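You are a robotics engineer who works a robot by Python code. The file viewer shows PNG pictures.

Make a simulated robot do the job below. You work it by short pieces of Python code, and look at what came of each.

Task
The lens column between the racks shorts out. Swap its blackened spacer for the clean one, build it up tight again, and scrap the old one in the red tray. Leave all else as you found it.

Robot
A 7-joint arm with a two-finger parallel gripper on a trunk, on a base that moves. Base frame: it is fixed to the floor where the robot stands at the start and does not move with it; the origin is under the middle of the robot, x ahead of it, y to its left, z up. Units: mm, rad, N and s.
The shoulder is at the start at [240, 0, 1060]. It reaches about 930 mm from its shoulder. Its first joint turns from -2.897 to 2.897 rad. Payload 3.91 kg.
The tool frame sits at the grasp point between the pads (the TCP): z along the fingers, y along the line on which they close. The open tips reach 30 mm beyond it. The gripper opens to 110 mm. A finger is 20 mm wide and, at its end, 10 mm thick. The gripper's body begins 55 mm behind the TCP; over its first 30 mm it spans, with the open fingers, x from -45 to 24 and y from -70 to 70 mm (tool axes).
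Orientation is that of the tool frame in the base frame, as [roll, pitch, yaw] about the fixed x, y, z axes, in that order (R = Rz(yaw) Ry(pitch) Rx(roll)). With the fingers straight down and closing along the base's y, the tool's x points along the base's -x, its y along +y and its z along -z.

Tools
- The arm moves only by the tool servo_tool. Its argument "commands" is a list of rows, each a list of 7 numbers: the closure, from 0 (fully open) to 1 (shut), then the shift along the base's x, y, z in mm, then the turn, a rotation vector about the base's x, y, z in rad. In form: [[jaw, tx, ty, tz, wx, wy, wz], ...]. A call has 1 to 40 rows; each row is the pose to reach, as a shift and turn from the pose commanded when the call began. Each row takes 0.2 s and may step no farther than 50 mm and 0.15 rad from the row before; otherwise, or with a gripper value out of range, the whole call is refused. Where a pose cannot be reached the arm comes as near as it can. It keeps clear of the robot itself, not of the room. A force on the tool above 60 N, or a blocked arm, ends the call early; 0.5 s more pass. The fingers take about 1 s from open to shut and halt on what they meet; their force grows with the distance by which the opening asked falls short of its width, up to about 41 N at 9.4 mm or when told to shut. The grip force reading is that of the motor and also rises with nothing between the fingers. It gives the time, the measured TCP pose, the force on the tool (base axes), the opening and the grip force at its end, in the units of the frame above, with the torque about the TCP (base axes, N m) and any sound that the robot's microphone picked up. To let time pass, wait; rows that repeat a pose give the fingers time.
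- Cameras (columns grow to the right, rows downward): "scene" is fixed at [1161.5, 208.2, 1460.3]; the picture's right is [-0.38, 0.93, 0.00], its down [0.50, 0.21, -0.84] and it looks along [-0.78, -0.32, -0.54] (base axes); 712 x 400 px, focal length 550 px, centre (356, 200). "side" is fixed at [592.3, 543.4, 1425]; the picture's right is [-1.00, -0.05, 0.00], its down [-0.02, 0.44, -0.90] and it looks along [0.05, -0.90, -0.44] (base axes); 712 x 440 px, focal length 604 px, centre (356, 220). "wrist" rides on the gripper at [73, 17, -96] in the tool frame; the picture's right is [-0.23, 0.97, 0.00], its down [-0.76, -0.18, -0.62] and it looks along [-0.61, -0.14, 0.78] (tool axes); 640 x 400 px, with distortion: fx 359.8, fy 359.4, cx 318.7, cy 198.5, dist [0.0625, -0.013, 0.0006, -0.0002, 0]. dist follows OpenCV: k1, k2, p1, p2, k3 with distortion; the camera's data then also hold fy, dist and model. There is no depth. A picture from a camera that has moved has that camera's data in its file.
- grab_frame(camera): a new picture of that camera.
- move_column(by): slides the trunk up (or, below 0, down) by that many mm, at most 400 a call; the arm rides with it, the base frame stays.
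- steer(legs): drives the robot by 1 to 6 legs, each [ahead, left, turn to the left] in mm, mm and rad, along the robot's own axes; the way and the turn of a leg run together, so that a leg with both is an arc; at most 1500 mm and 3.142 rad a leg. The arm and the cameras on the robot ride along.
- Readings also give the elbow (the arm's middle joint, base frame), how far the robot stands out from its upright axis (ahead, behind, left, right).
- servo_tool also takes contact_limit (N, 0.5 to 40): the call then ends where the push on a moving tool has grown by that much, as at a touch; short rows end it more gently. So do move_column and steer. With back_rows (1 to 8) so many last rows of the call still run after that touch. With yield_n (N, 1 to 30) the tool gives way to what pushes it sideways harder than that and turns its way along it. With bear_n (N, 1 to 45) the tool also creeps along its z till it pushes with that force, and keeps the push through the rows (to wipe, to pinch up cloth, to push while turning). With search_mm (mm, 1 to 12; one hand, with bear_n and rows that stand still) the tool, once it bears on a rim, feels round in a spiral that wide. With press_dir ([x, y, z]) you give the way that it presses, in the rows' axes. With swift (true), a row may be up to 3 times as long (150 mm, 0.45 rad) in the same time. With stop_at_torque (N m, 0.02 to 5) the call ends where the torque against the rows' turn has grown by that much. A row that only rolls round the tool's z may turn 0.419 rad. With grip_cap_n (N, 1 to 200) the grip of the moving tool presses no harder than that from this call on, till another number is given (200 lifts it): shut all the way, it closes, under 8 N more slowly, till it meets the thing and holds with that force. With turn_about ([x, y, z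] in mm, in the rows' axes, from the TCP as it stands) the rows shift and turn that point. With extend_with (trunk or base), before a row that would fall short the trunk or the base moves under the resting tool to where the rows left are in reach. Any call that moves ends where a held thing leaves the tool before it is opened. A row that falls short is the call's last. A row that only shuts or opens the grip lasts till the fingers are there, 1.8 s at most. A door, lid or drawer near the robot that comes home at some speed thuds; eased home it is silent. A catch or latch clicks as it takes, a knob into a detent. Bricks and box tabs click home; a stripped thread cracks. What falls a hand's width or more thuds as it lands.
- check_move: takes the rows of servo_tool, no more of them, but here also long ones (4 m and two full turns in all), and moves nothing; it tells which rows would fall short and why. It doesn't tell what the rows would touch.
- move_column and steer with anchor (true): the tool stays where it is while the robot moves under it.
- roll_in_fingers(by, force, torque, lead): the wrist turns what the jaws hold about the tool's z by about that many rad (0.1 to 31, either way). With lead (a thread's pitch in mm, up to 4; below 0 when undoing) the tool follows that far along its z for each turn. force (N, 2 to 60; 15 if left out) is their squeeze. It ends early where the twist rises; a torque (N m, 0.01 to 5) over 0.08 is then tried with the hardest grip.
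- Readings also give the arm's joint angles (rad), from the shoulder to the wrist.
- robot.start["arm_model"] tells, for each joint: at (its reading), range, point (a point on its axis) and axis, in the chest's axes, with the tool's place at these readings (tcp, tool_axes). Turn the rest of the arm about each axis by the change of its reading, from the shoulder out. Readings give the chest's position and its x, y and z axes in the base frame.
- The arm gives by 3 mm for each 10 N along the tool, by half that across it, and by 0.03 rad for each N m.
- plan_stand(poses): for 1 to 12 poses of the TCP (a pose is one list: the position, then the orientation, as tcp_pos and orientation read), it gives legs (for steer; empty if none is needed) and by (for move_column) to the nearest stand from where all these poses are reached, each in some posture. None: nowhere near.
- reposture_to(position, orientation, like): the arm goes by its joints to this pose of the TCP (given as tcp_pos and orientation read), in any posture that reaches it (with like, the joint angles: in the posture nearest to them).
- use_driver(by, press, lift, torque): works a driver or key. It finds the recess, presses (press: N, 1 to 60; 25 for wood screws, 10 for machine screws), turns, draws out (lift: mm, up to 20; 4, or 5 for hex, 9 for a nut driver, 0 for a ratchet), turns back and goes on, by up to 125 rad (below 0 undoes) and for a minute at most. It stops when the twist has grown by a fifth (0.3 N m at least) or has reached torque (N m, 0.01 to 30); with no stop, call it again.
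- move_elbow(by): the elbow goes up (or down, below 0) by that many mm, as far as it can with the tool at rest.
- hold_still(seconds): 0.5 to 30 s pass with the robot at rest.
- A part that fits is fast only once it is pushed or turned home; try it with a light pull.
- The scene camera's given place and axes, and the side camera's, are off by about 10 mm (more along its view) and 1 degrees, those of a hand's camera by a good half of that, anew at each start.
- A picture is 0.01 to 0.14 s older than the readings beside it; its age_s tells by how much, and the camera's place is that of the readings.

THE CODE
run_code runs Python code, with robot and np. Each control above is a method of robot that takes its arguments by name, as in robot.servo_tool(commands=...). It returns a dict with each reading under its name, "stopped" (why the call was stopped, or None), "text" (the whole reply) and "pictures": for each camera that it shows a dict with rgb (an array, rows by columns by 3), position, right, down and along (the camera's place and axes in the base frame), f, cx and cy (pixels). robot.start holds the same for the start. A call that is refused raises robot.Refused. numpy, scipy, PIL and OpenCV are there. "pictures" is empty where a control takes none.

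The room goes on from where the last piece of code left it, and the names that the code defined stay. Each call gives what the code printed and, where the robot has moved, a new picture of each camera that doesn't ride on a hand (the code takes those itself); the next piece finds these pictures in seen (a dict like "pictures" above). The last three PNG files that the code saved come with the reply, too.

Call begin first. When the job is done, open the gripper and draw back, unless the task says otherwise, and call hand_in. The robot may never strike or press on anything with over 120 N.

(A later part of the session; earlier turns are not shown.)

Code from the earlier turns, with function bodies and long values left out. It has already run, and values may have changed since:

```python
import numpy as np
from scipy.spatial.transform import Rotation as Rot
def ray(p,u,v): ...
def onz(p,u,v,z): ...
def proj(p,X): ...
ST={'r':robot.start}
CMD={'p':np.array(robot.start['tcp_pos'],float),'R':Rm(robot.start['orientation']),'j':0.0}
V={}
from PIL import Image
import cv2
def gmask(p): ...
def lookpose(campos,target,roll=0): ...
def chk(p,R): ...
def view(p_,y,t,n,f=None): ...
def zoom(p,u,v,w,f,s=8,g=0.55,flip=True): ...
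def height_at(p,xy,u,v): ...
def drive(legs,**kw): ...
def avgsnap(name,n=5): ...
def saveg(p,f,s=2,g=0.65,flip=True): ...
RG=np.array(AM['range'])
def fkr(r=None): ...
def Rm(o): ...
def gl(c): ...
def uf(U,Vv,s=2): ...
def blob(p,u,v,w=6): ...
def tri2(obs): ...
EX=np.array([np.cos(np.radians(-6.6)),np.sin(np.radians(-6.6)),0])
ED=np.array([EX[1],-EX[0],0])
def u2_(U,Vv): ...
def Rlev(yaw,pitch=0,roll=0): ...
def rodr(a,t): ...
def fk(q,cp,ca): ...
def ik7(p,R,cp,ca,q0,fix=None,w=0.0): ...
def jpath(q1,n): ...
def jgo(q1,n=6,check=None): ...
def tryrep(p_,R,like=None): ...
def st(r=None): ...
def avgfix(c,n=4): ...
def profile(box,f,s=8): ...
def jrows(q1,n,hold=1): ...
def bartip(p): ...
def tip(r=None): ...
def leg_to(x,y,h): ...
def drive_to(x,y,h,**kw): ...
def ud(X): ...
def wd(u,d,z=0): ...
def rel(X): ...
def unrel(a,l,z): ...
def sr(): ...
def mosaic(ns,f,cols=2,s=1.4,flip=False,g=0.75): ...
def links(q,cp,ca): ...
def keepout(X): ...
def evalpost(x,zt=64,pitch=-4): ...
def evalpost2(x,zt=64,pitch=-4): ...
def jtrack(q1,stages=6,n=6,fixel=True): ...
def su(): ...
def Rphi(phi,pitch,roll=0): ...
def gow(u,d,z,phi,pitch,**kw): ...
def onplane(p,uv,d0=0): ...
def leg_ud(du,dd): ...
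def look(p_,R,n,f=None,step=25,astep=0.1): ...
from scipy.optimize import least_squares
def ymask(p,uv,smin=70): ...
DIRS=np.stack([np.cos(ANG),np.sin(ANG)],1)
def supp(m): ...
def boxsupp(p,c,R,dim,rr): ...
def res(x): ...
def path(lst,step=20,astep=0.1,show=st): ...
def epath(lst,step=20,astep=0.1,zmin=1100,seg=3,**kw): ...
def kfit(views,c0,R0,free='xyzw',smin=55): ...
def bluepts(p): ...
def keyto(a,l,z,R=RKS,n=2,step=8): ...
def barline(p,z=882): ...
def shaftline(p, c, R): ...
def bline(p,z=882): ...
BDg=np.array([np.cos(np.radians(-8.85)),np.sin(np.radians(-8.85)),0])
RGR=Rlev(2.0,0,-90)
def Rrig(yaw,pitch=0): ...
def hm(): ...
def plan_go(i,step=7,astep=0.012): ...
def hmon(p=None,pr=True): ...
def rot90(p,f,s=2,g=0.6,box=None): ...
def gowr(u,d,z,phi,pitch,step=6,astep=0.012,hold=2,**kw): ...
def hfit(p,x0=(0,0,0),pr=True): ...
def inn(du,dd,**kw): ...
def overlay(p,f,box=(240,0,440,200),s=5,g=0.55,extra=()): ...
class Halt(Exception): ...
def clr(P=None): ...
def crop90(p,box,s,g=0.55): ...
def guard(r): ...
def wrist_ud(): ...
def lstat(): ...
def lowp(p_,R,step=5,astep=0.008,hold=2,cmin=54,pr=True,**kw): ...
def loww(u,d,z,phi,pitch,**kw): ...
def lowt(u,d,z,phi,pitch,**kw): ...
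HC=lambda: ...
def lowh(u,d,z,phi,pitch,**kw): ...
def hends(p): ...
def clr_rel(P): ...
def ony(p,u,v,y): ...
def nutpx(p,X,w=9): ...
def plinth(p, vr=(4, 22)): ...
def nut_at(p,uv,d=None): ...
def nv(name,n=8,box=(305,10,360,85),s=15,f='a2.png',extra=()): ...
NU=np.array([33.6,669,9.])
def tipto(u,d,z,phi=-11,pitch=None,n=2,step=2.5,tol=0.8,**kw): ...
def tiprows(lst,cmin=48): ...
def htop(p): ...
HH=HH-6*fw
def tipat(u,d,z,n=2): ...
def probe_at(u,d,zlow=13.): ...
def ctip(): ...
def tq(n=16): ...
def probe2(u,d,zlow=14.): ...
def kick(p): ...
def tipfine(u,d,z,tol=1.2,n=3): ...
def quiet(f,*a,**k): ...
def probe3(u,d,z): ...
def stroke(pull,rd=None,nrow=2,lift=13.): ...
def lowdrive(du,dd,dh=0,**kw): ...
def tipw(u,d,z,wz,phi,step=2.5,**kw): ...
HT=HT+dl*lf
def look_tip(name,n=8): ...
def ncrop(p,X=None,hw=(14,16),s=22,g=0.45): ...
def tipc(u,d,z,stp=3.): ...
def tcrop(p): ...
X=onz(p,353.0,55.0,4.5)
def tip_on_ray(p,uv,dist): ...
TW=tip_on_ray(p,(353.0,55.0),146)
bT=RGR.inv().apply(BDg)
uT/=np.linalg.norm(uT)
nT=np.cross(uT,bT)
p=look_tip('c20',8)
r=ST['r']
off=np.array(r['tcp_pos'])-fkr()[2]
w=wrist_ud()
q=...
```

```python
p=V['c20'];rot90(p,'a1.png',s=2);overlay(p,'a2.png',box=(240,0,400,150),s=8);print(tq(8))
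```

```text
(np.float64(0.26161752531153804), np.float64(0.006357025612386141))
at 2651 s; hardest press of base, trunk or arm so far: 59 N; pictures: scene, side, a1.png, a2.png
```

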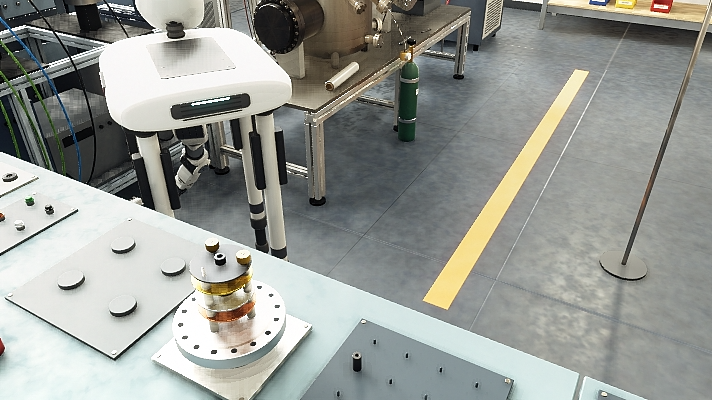

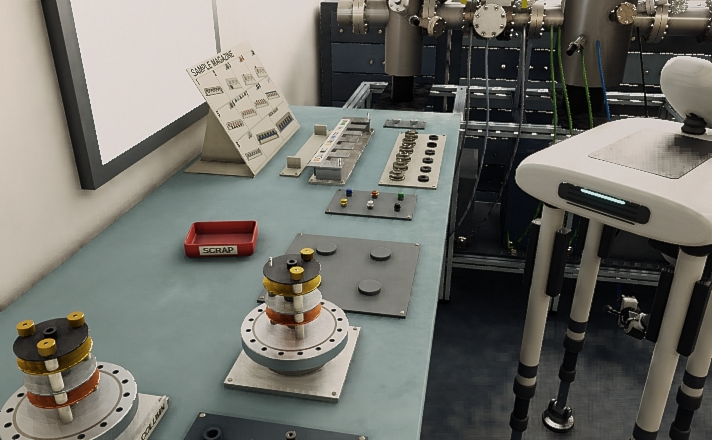

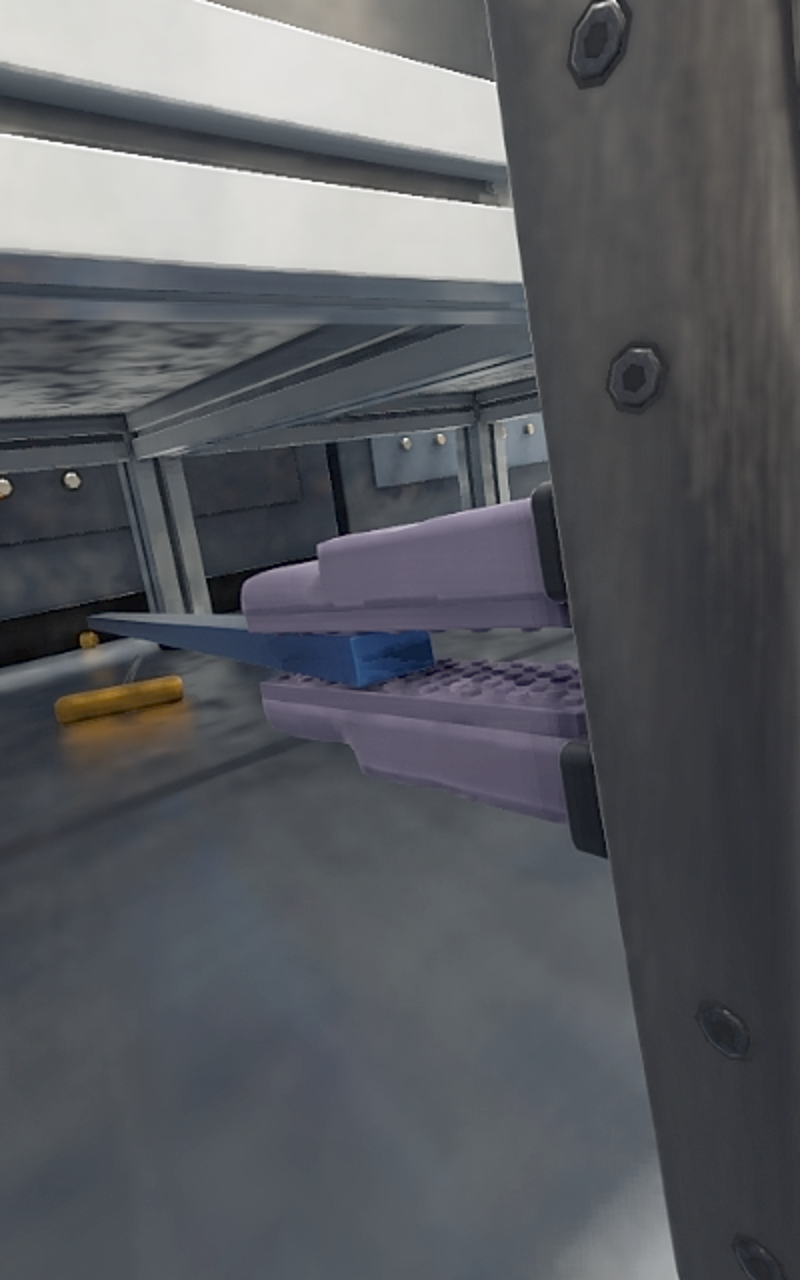

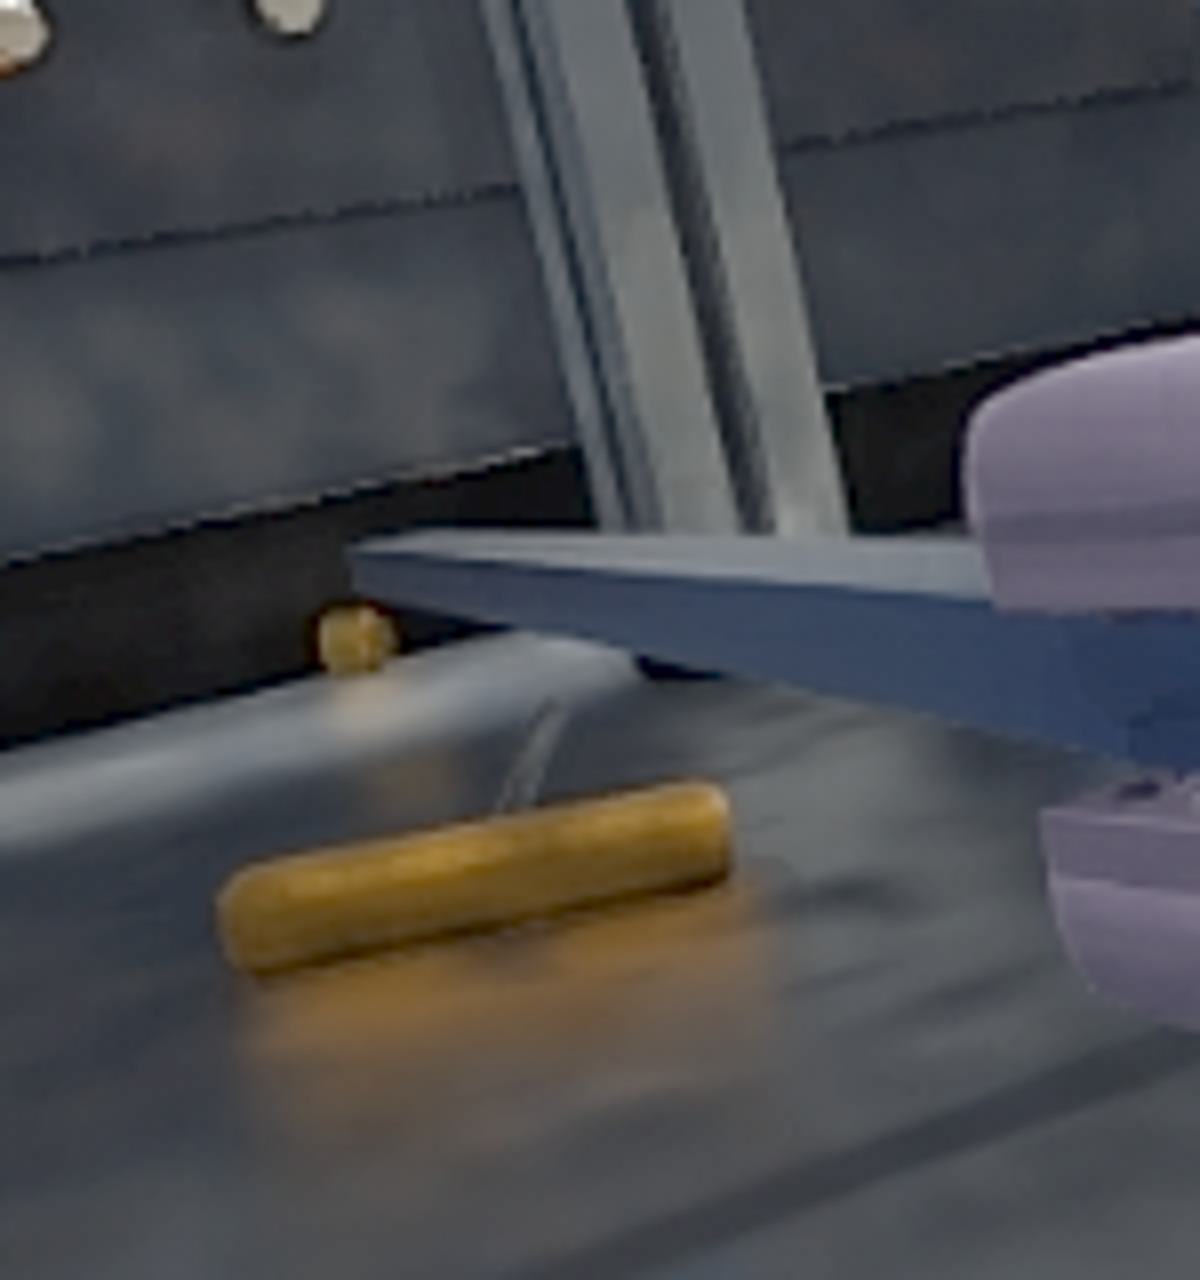

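```python
print(DIRS.round(2).tolist())
p=V['c20']
def a2px(x,y,box=(240,0,400,150),s=8): return (box[2]-y/s-0.5, box[1]+x/s-0.5)
for nm,xy,z in [('L end',(225,918),8),('R end',(730,832),8),('tip',(556,703),8),('tip3',(556,703),3),('shaft',(515,805),8),('nut',(352,640),9)]:
    print(nm,ud(onz(p,*a2px(*xy),z)).round(1))
a=p['rgb'].astype(int);print((a[55,275:305,0]-a[55,275:305,2]).tolist())
print(ud(p['position']))
```

```text
[[1.0, 0.0], [0.98, 0.17], [0.94, 0.34], [0.87, 0.5], [0.77, 0.64], [0.64, 0.77], [0.5, 0.87], [0.34, 0.94], [0.17, 0.98], [0.0, 1.0], [-0.17, 0.98], [-0.34, 0.94], [-0.5, 0.87], [-0.64, 0.77], [-0.77, 0.64], [-0.87, 0.5], [-0.94, 0.34], [-0.98, 0.17], [-1.0, 0.0], [-0.98, -0.17], [-0.94, -0.34], [-0.87, -0.5], [-0.77, -0.64], [-0.64, -0.77], [-0.5, -0.87], [-0.34, -0.94], [-0.17, -0.98], [-0.0, -1.0], [0.17, -0.98], [0.34, -0.94], [0.5, -0.87], [0.64, -0.77], [0.77, -0.64], [0.87, -0.5], [0.94, -0.34], [0.98, -0.17]]
L end [125.  422.5   8. ]
R end [ 50.  379.9   8. ]
tip [ 26.9 533.    8. ]
tip3 [ 19.2 557.7   3. ]
shaft [ 66.  446.5   8. ]
nut [ 29.5 676.    9. ]
[52, 51, 48, 46, 43, 36, 28, 21, 18, 26, 33, 39, 45, 50, 59, 72, 86, 96, 95, 83, 59, 31, 10, 2, 3, 5, 7, 7, 6, 5]
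[ 232.13712378 -120.07695768  140.5       ]
at 2651 s; hardest press of base, trunk or arm so far: 59 N; pictures: none, as the robot has not moved
```

```python
from scipy.ndimage import map_coordinates as mcd
def kaxes(th):
    t=np.radians(th);s=np.cos(t)*ED+np.sin(t)*EX;n=-np.sin(t)*ED+np.cos(t)*EX;return s,n   # shaft direction, its left
def ksil(p,K,dz=0):
    s,n=kaxes(K[2]);R=Rot.from_matrix(np.stack([n,[0,0,1],s],1)) if np.linalg.det(np.stack([n,[0,0,1],s],1))>0 else Rot.from_matrix(np.stack([-n,[0,0,1],s],1))
    return boxsupp(p,wd(K[0],K[1],8+dz),R,(84,16,22),4.5)
def kpts(K):
    s,n=kaxes(K[2]);c=wd(K[0],K[1],8);return dict(tip=c+141*s,L=c+42*n,R=c-42*n,c=c)
def kfloor(p,K0,pr=True):
    uv=np.array([proj(p,kpts(K0)[k]) for k in'LR']);x0,y0=np.maximum(uv.min(0)-22,0).astype(int);x1,y1=(uv.max(0)+22).astype(int)
    a=p['rgb'][y0:y1,x0:x1].astype(np.float32);Y=cv2.resize(a[...,0]-a[...,2],None,fx=4,fy=4,interpolation=cv2.INTER_LINEAR)
    pk=np.percentile(Y[Y>0.6*Y.max()],50);m=cv2.morphologyEx((Y>0.55*pk).astype(np.uint8),cv2.MORPH_OPEN,np.ones((13,13),np.uint8))
    n,lab,stats,cen=cv2.connectedComponentsWithStats(m);i=1+np.argmax(stats[1:,4]);v,u=np.nonzero(lab==i)
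    S=(np.stack([x0+(u+.5)/4-.5,y0+(v+.5)/4-.5],1)@DIRS.T).max(0)
    up=proj(p,wd(K0[0],K0[1],18))-proj(p,wd(K0[0],K0[1],8));up/=np.linalg.norm(up);use=DIRS@up>-0.1
    o=least_squares(lambda x:(ksil(p,x[:3])+x[3]-S)[use].tolist()+[x[3]*1.5],[*K0,0],loss='soft_l1',f_scale=0.4)
    K=o.x[:3].copy();res=np.abs(o.fun).mean()
    # shaft: best line through the handle
    g=p['rgb'].astype(float).mean(2);best=[]
    for th in np.arange(K[2]-12,K[2]+12,0.25):
        s,n_=kaxes(th);P_=np.array([proj(p,wd(K[0],K[1],8)+s*t) for t in np.arange(75,135,5)]);t_=P_[-1]-P_[0];t_/=np.linalg.norm(t_);nn=np.array([-t_[1],t_[0]])
        f=lambda o_:mcd(g,[(P_+o_*nn)[:,1],(P_+o_*nn)[:,0]],order=1)
        best.append((np.median(np.abs((f(-0.8)+f(0)+f(0.8))/3-(f(-3.2)+f(3.2))/2)-np.abs(f(-3.2)-f(3.2))/2),th))
    b=max(best)
    if pr: print('key handle',K.round(1),'res %.2f grow %.2f'%(res,o.x[3]),'shaft angle %.1f (contrast %.1f)'%(b[1],b[0]))
    return K,b[1]
def kshow(p,K,f='a2.png',box=None,s=10,extra=()):
    P_=kpts(K);ex=[(P_['tip'],(0,255,255)),(P_['L'],(255,0,255)),(P_['R'],(255,0,255)),(wd(*NU),(255,0,0)),*extra]
    if box is None:
        uv=np.array([proj(p,x) for x,c in ex]);lo=np.maximum(uv.min(0)-[22,14],0).astype(int);hi=(uv.max(0)+[22,14]).astype(int);box=(lo[0],lo[1],min(hi[0],640),min(hi[1],400));s=int(min(14,1500/(box[3]-box[1])))
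    overlay(p,f,box,s=s,extra=ex)
K,ths=kfloor(V['c20'],(87,401,-27));KP=np.array([K[0],K[1],ths]);kshow(V['c20'],KP)
HE=418*bT+4.2*nT+(-2.1)*uT   # middle of the bar's end face
def bend(r=None):
    r=r or ST['r'];return ud(np.array(r['tcp_pos'])+Rm(r['orientation']).apply(HE))
p=V['c20'];print(bend().round(1),[proj(p,p['tcp']+Rm(p['ori']).apply(HE+a*nT+b*uT)).round(1) for a,b in((7,4),(7,-4),(-7,4))],a2px(350,545),a2px(355,590),a2px(425,533))
```

```text
key handle [ 85.4 401.4 -30.7] res 0.21 grow -0.88 shaft angle -23.7 (contrast 13.6)
[ 96.7 384.6  69.7] [array([331.7,  40.4]), array([325.9,  41.9]), array([333.9,  51.6])] (331.375, 43.25) (325.75, 43.875) (332.875, 52.625)
at 2651 s; hardest press of base, trunk or arm so far: 59 N; pictures: a2.png
```

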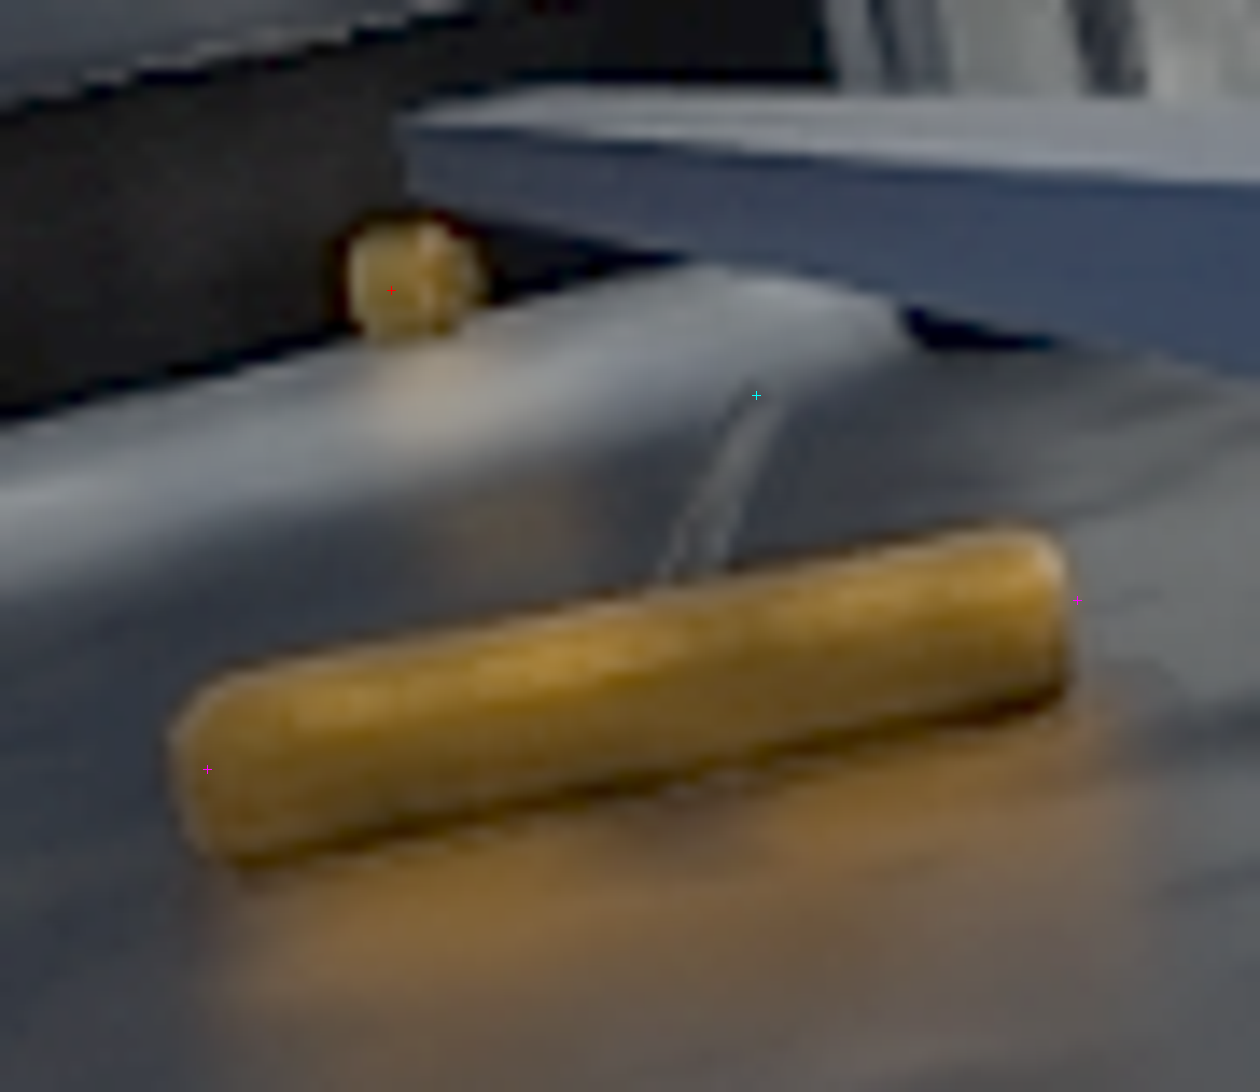

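```python
HE=418*bT+1.6*nT+(-2.1)*uT;HT=HE.copy()
from scipy.optimize import brentq
def pitch_for(z,wz,phi): return brentq(lambda pt:(Rrig(-96.6+phi,pt).apply(HT+[0,0,205]))[2]-(z-wz),-40,20)
def tipw(u,d,z,wz,phi,step=4,cmin=46,**kw):
    return lowt(u,d,z,phi,pitch_for(z,wz,phi),step=step,astep=0.008,hold=2,cmin=cmin,**kw)
def tqv(n=8):
    T=[];F=[]
    for i in range(n):
        r=robot.hold_still(seconds=0.5);guard(r);T.append(r['ft_torque']);F.append(r['contact_force'])
    ST['r']=r;T=np.mean(T,0);F=np.mean(F,0);b=(CMD['R']*RGR.inv()).apply(BDg);ax=np.cross([0,0,1],b);ax/=np.linalg.norm(ax);return np.array([T@ax,T[2],F@b]).round(3)
def kmeas(name,show_=True,n=6):
    global KP
    p=avgsnap(name,n);K,ths=kfloor(p,KP);K,ths=kfloor(p,(K[0],K[1],ths),pr=False);KP=np.array([K[0],K[1],ths]);print('   KP',KP.round(1),'key tip',ud(kpts(KP)['tip'])[:2].round(1))
    if show_: kshow(p,KP)
    return p
quiet(tipw,83,420,40,126,-10);lstat();print(tqv(6))
quiet(tipw,83,420,18,126,-10);lstat();print(tqv(6))
quiet(tipw,83,420,11,126,-10);lstat();print(tqv(6))
p=kmeas('k1')
```

```text
q [-0.09  0.75 -2.12  0.43 -1.42 -0.82 -1.62] h 692.8 clr 45 base [ 401. -804.] el [ 161. -402.  416.] wr [ 150.3 -188.7  124.1] phi -9.95 pitch -7.70 tip [ 83.8 422.5  39. ]
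[0.242 0.013 0.457]
q [-0.14  0.74 -2.11  0.36 -1.42 -0.79 -1.56] h 692.8 clr 42 base [ 401. -804.] el [ 173. -400.  414.] wr [ 147.9 -186.4  121.8] phi -9.82 pitch -9.43 tip [ 83.4 422.2  18.4]
[-0.076  0.01   0.085]
q [-0.14  0.74 -2.11  0.37 -1.42 -0.79 -1.57] h 692.9 clr 42 base [ 401. -804.] el [ 172. -400.  414.] wr [ 148.7 -185.5  122.1] phi -9.88 pitch -9.64 tip [ 83.5 422.6  16.3]
[-0.426  0.008 -0.394]
key handle [101.9 342.9 -27.9] res 1.00 grow -7.24 shaft angle -23.4 (contrast 0.6)
   KP [102.  342.8 -23.6] key tip [ 45.6 472. ]
at 2665 s; hardest press of base, trunk or arm so far: 59 N; pictures: scene, side, a2.png
```

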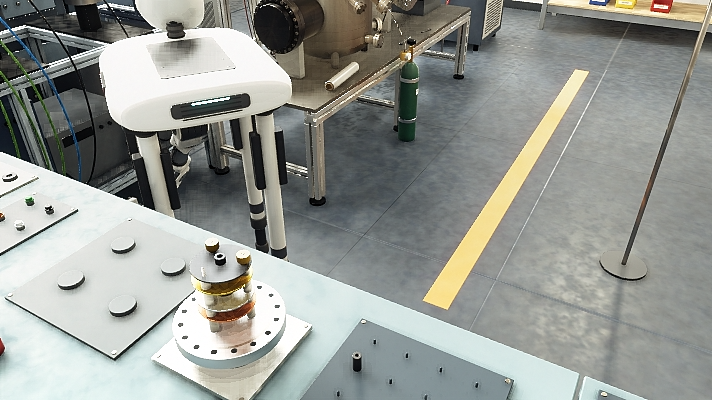

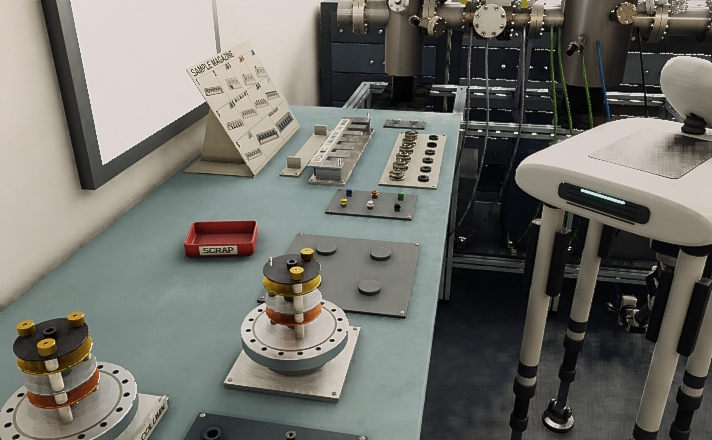

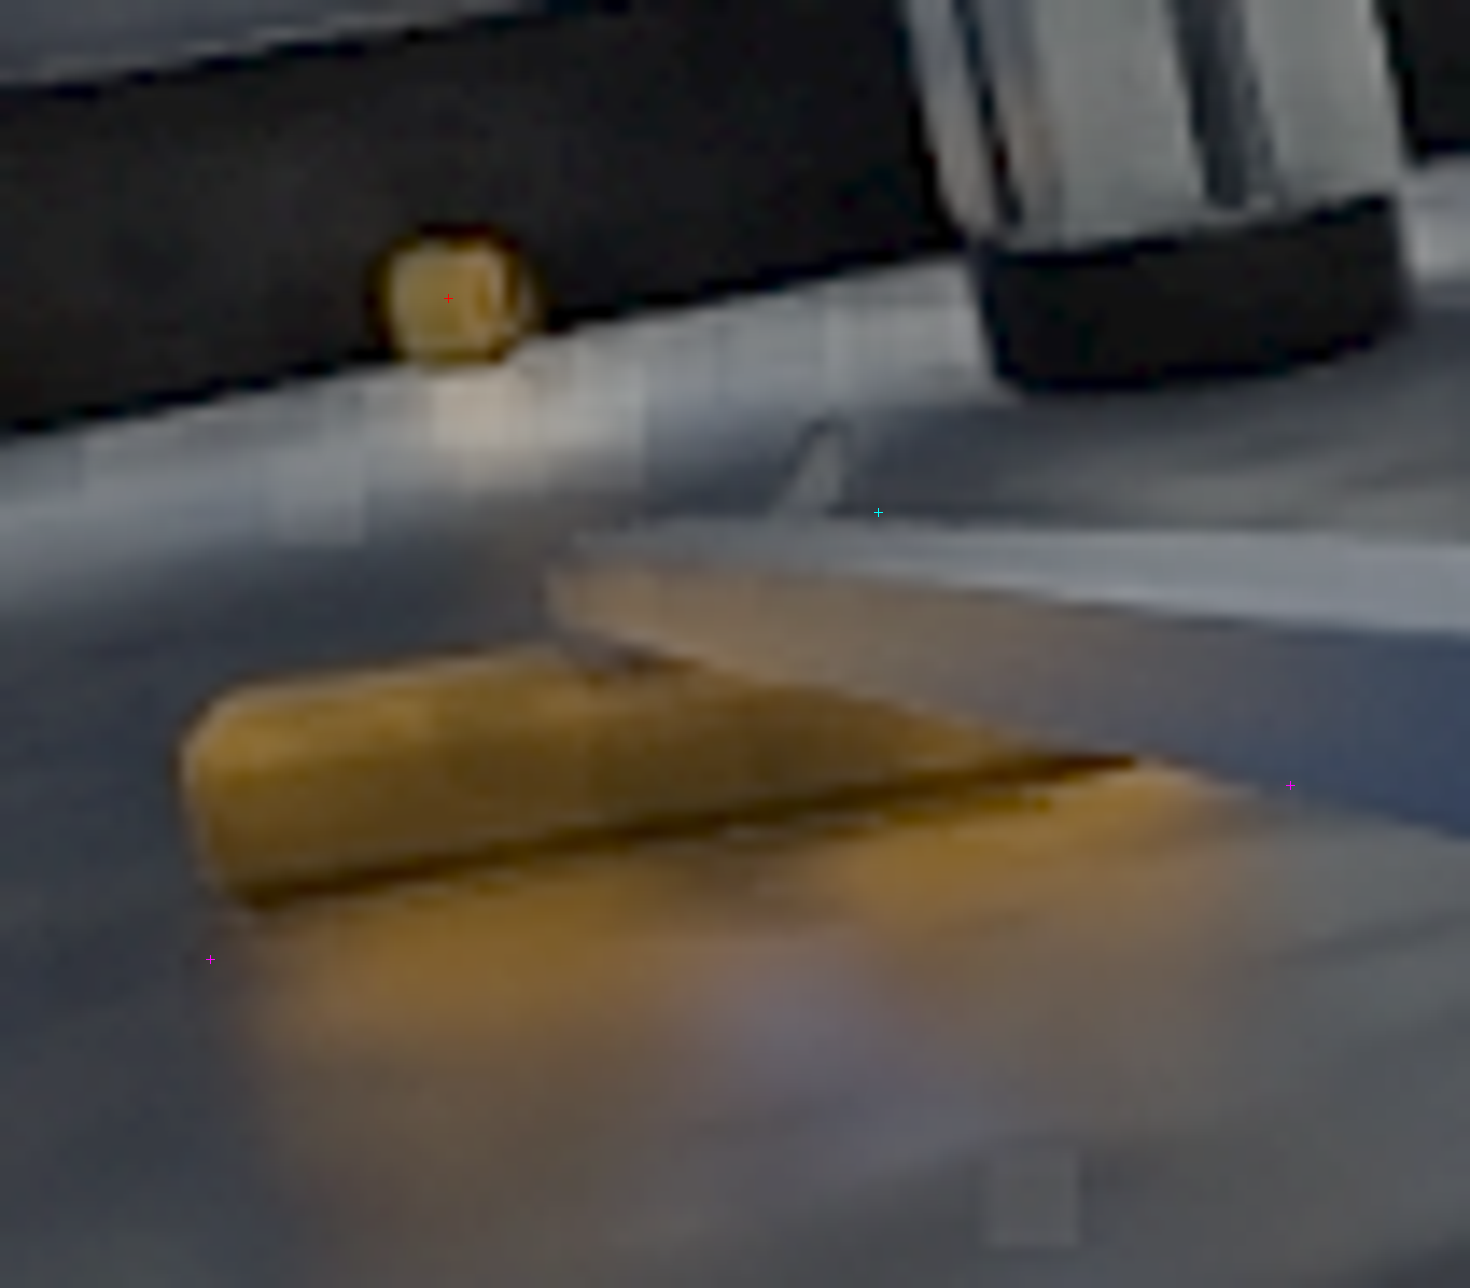

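```python
KP=np.array([85.4,401.4,-23.7])
r=tiprows([(0.5*i,-4*i,0) for i in (1,2,3,4,5,6,6)],cmin=41);print(tqv(4))
r=tiprows([(0,-1*i,9*i) for i in (1,2,3,4,5,6,7,7)],cmin=41)
p=kmeas('k2')
```

```text
q [ 0.05  0.75 -2.15  0.62 -1.42 -0.81 -1.75] h 692.9 clr 47 base [ 401. -804.] el [ 130. -418.  417.] wr [ 151.2 -209.9  121.9] phi -9.80 pitch -9.50 tip [ 86.9 398.6  17.6]
[]
[-0.57  -0.035 -0.62 ]
q [ 0.15  0.76 -2.17  0.74 -1.44 -0.89 -1.82] h 692.8 clr 49 base [ 401. -804.] el [ 109. -430.  419.] wr [ 152.6 -225.   124.3] phi -9.93 pitch -4.88 tip [ 85.8 389.6  69.7]
[]
key handle [ 86.1 403.8 -32.4] res 0.15 grow -0.16 shaft angle -24.1 (contrast 10.1)
   KP [ 86.1 403.8 -24.1] key tip [ 28.6 532.5]
at 2672 s; hardest press of base, trunk or arm so far: 59 N; pictures: scene, side, a2.png
```

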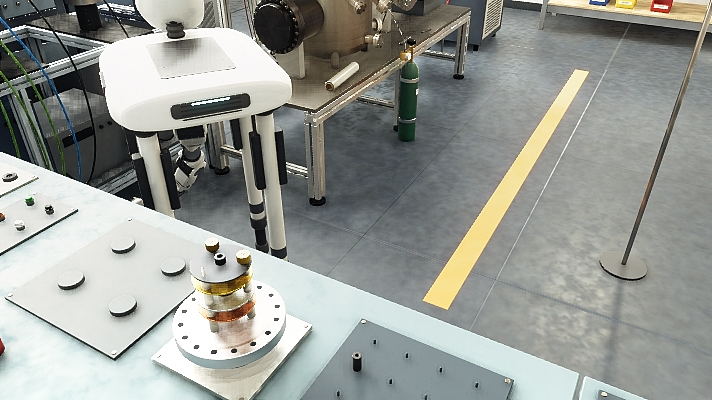

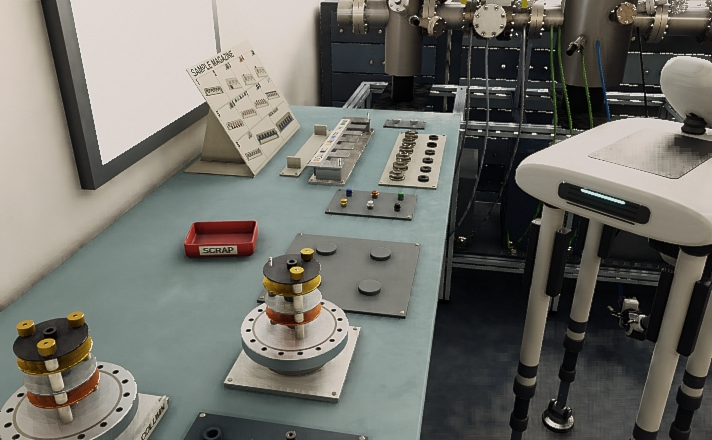

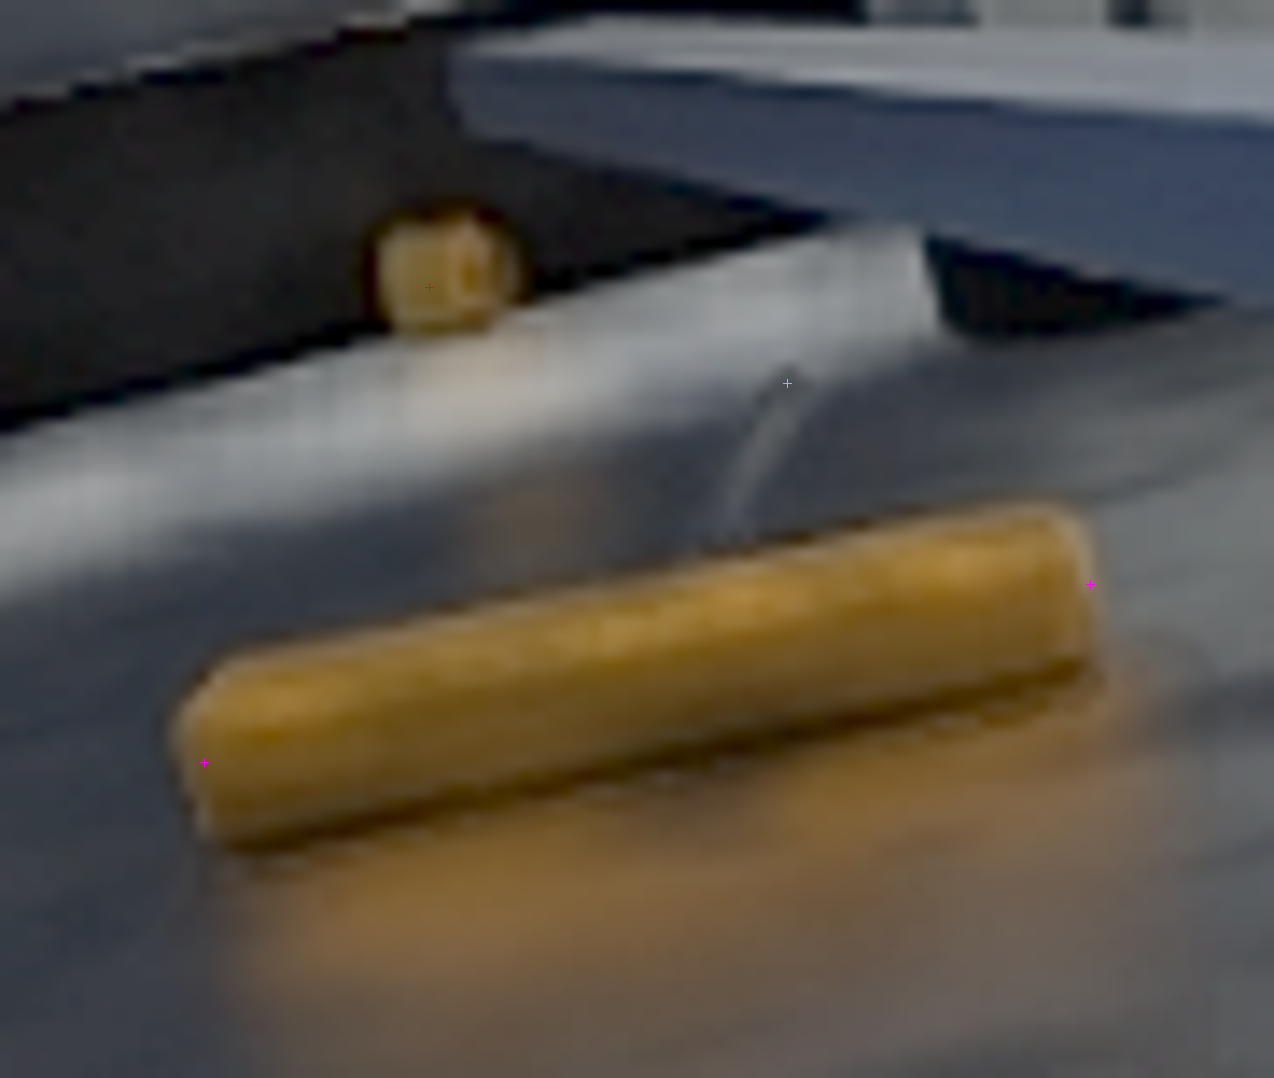

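```python
ks=[]
for k,p in V.items():
    try:
        X=ud(p['position']);a=p['along'];
        if X[1]>-1100 and X[2]>200 and a@ED>0.35: ks.append(k);print(k,X.round(0),np.round([a@EX,a@ED,a[2]],2))
    except Exception as e: pass
```

```text
u0 [ 133. -354.  351.] [-0.59  0.79 -0.17]
u1 [ 100. -282.  235.] [-0.28  0.94 -0.17]
b1 [1201. -842. 1178.] [-0.07  0.62 -0.78]
b3 [1269. -481. 1192.] [-0.13  0.38 -0.91]
b4 [1248. -922. 1166.] [-0.13  0.47 -0.87]
bm0 [1263. -663. 1055.] [-0.16  0.6  -0.78]
bm1 [1262. -662. 1017.] [-0.16  0.6  -0.78]
bm2 [1262. -663. 1022.] [-0.16  0.6  -0.78]
v0 [ 139. -593. 1256.] [-0.15  0.96 -0.21]
v1 [-255. -689. 1256.] [-0.69  0.7  -0.22]
v4 [  49. -240. 1278.] [-0.27  0.72 -0.64]
m1 [ 100. -275.  214.] [ 0.05  0.97 -0.23]
now [ 178. -691. 1114.] [ 0.09  0.75 -0.66]
at 2672 s; hardest press of base, trunk or arm so far: 59 N; pictures: none, as the robot has not moved
```

```python
def gam(a,g=0.6): return (255*(a.astype(float)/255)**g).astype(np.uint8)
def mk(p,pts):
    a=gam(p['rgb']);a=cv2.resize(a,None,fx=1.45,fy=1.45,interpolation=cv2.INTER_CUBIC)
    for X,c in pts:
        if (X-p['position'])@p['along']>30:
            uv=proj(p,X)*1.45;cv2.drawMarker(a,(int(uv[0]),int(uv[1])),c,cv2.MARKER_CROSS,12,2)
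    return a
pts=[(wd(33,665,9),(255,0,0)),(wd(33,630,430),(0,255,0)),(wd(0,0,223),(0,255,255)),(wd(388,0,223),(0,255,255))]
Image.fromarray(np.vstack([np.hstack([mk(V['u0'],pts),mk(V['u1'],pts)]),np.hstack([mk(V['v0'],pts),mk(V['v4'],pts)])])).save('a1.png')
Image.fromarray(np.hstack([mk(V['m1'],pts),mk(V['now'],pts)])).save('a2.png')
```

```text
at 2672 s; hardest press of base, trunk or arm so far: 59 N; pictures: a1.png, a2.png
```

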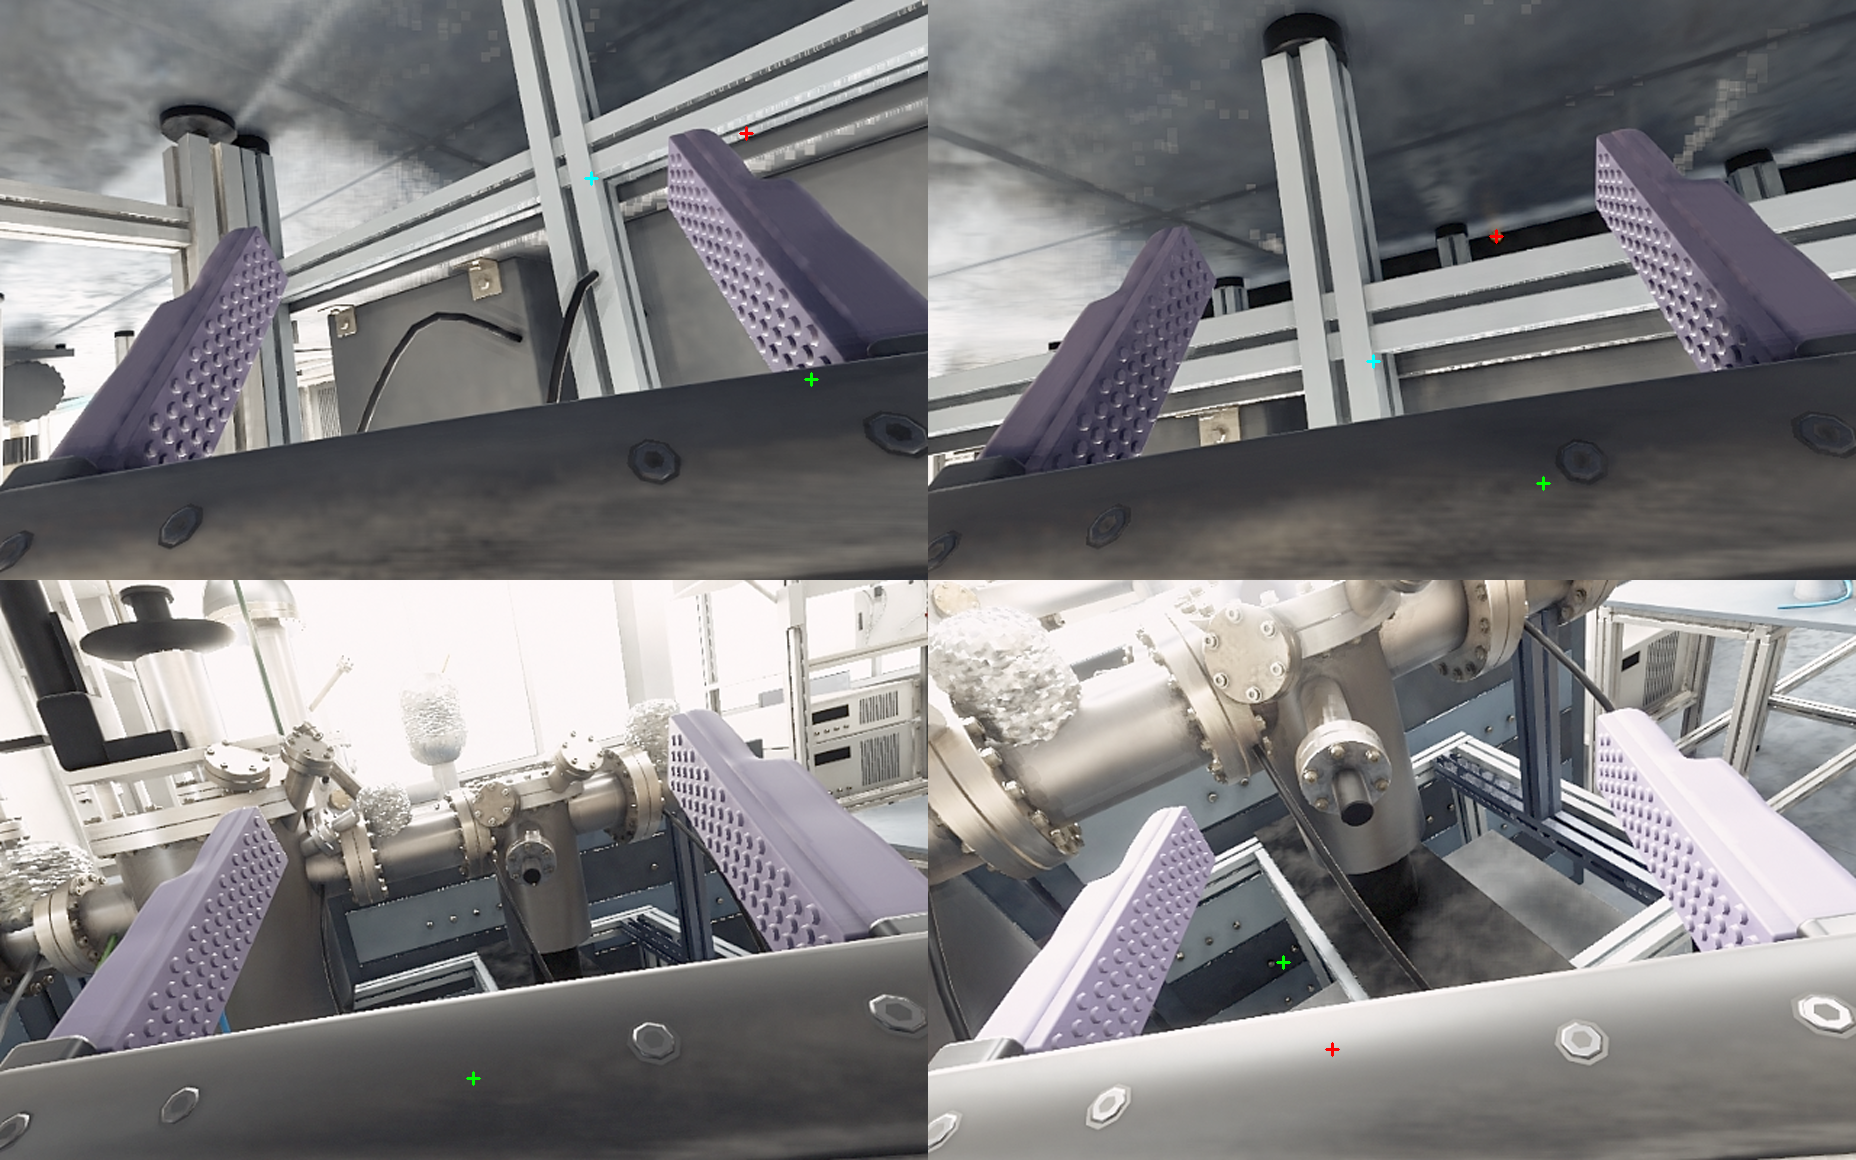

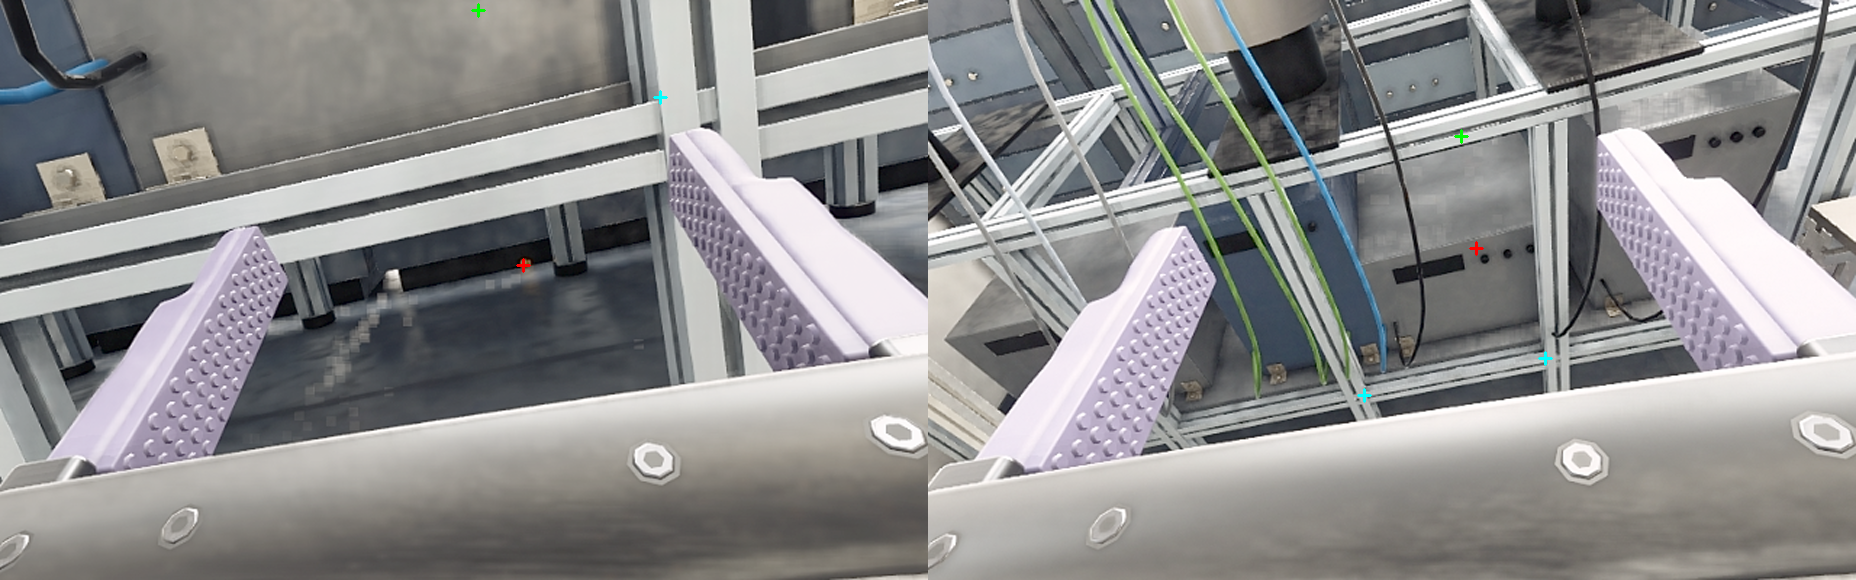

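```python
out=[]
T_=wd(-700,450,0)
for k,p in V.items():
    try:
        if (T_-p['position'])@p['along']>100:
            uv=proj(p,T_)
            if 0<uv[0]<p['rgb'].shape[1] and 0<uv[1]<p['rgb'].shape[0] and p['position'][2]>200: out.append(k);print(k,ud(p['position']).round(0),uv.round(0))
    except Exception as e: pass
pts=[(wd(33,665,9),(255,0,0)),(wd(-505,430,120),(0,255,0)),(wd(-1050,300,0),(0,0,255)),(wd(-478,0,0),(0,255,255)),(wd(-478,595,0),(0,255,255))]
Image.fromarray(np.vstack([np.hstack([mk(V['v1'],pts),mk(V['v4'],pts)]),np.hstack([mk(V['u0'],pts),mk(V['v0'],pts)])])).save('a1.png')
sc=seen['scene'];a=cv2.resize(sc['rgb'],None,fx=2,fy=2,interpolation=cv2.INTER_CUBIC)
for X,c in pts:
    uv=proj(sc,X)*2;cv2.drawMarker(a,(int(uv[0]),int(uv[1])),c,cv2.MARKER_CROSS,14,2)
Image.fromarray(a).save('a2.png')
```

```text
w6 [ 1070. -1726.  1079.] [ 57. 176.]
w7 [ 1070. -1716.   983.] [ 55. 189.]
c0 [ 1041. -1599.  1187.] [ 78. 359.]
d1 [ 1029. -1730.  1276.] [101. 355.]
d2 [ 1026. -1765.  1144.] [ 96. 314.]
d3 [ 1041. -1806.  1097.] [ 91. 389.]
d8 [ 1044. -1430.  1187.] [ 64. 345.]
f0 [ 1136. -1730.  1215.] [395. 390.]
r4 [ 1067. -1538.  1262.] [154. 358.]
r5 [ 1099. -1515.  1263.] [346. 375.]
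r6 [ 1117. -1482.  1262.] [548. 346.]
k0 [ 1096. -1519.  1157.] [328. 395.]
k3 [ 1097. -1518.  1173.] [332. 389.]
kPb [ 1019. -1330.  1023.] [320. 399.]
y0 [ 1098. -1518.  1160.] [333. 394.]
y1 [ 1096. -1520.  1120.] [330. 396.]
y2 [ 1097. -1520.  1184.] [330. 386.]
dc [ 1096. -1520.  1162.] [330. 392.]
yon [ 1099. -1520.  1157.] [332. 389.]
kon [ 1098. -1518.  1158.] [329. 393.]
nip1 [ 1039. -1565.  1143.] [ 70. 363.]
f1 [ 1062. -1796.  1296.] [ 98. 358.]
f10 [  779. -1812.  1245.] [137. 363.]
f28 [  750. -1980.  1132.] [419. 194.]
f40 [  665. -1386.   301.] [152. 235.]
u0 [ 133. -354.  351.] [255. 162.]
u1 [ 100. -282.  235.] [103. 205.]
b4 [1248. -922. 1166.] [  7. 379.]
v4 [  49. -240. 1278.] [453. 260.]
now [ 178. -691. 1114.] [568. 163.]
at 2672 s; hardest press of base, trunk or arm so far: 59 N; pictures: a1.png, a2.png
```

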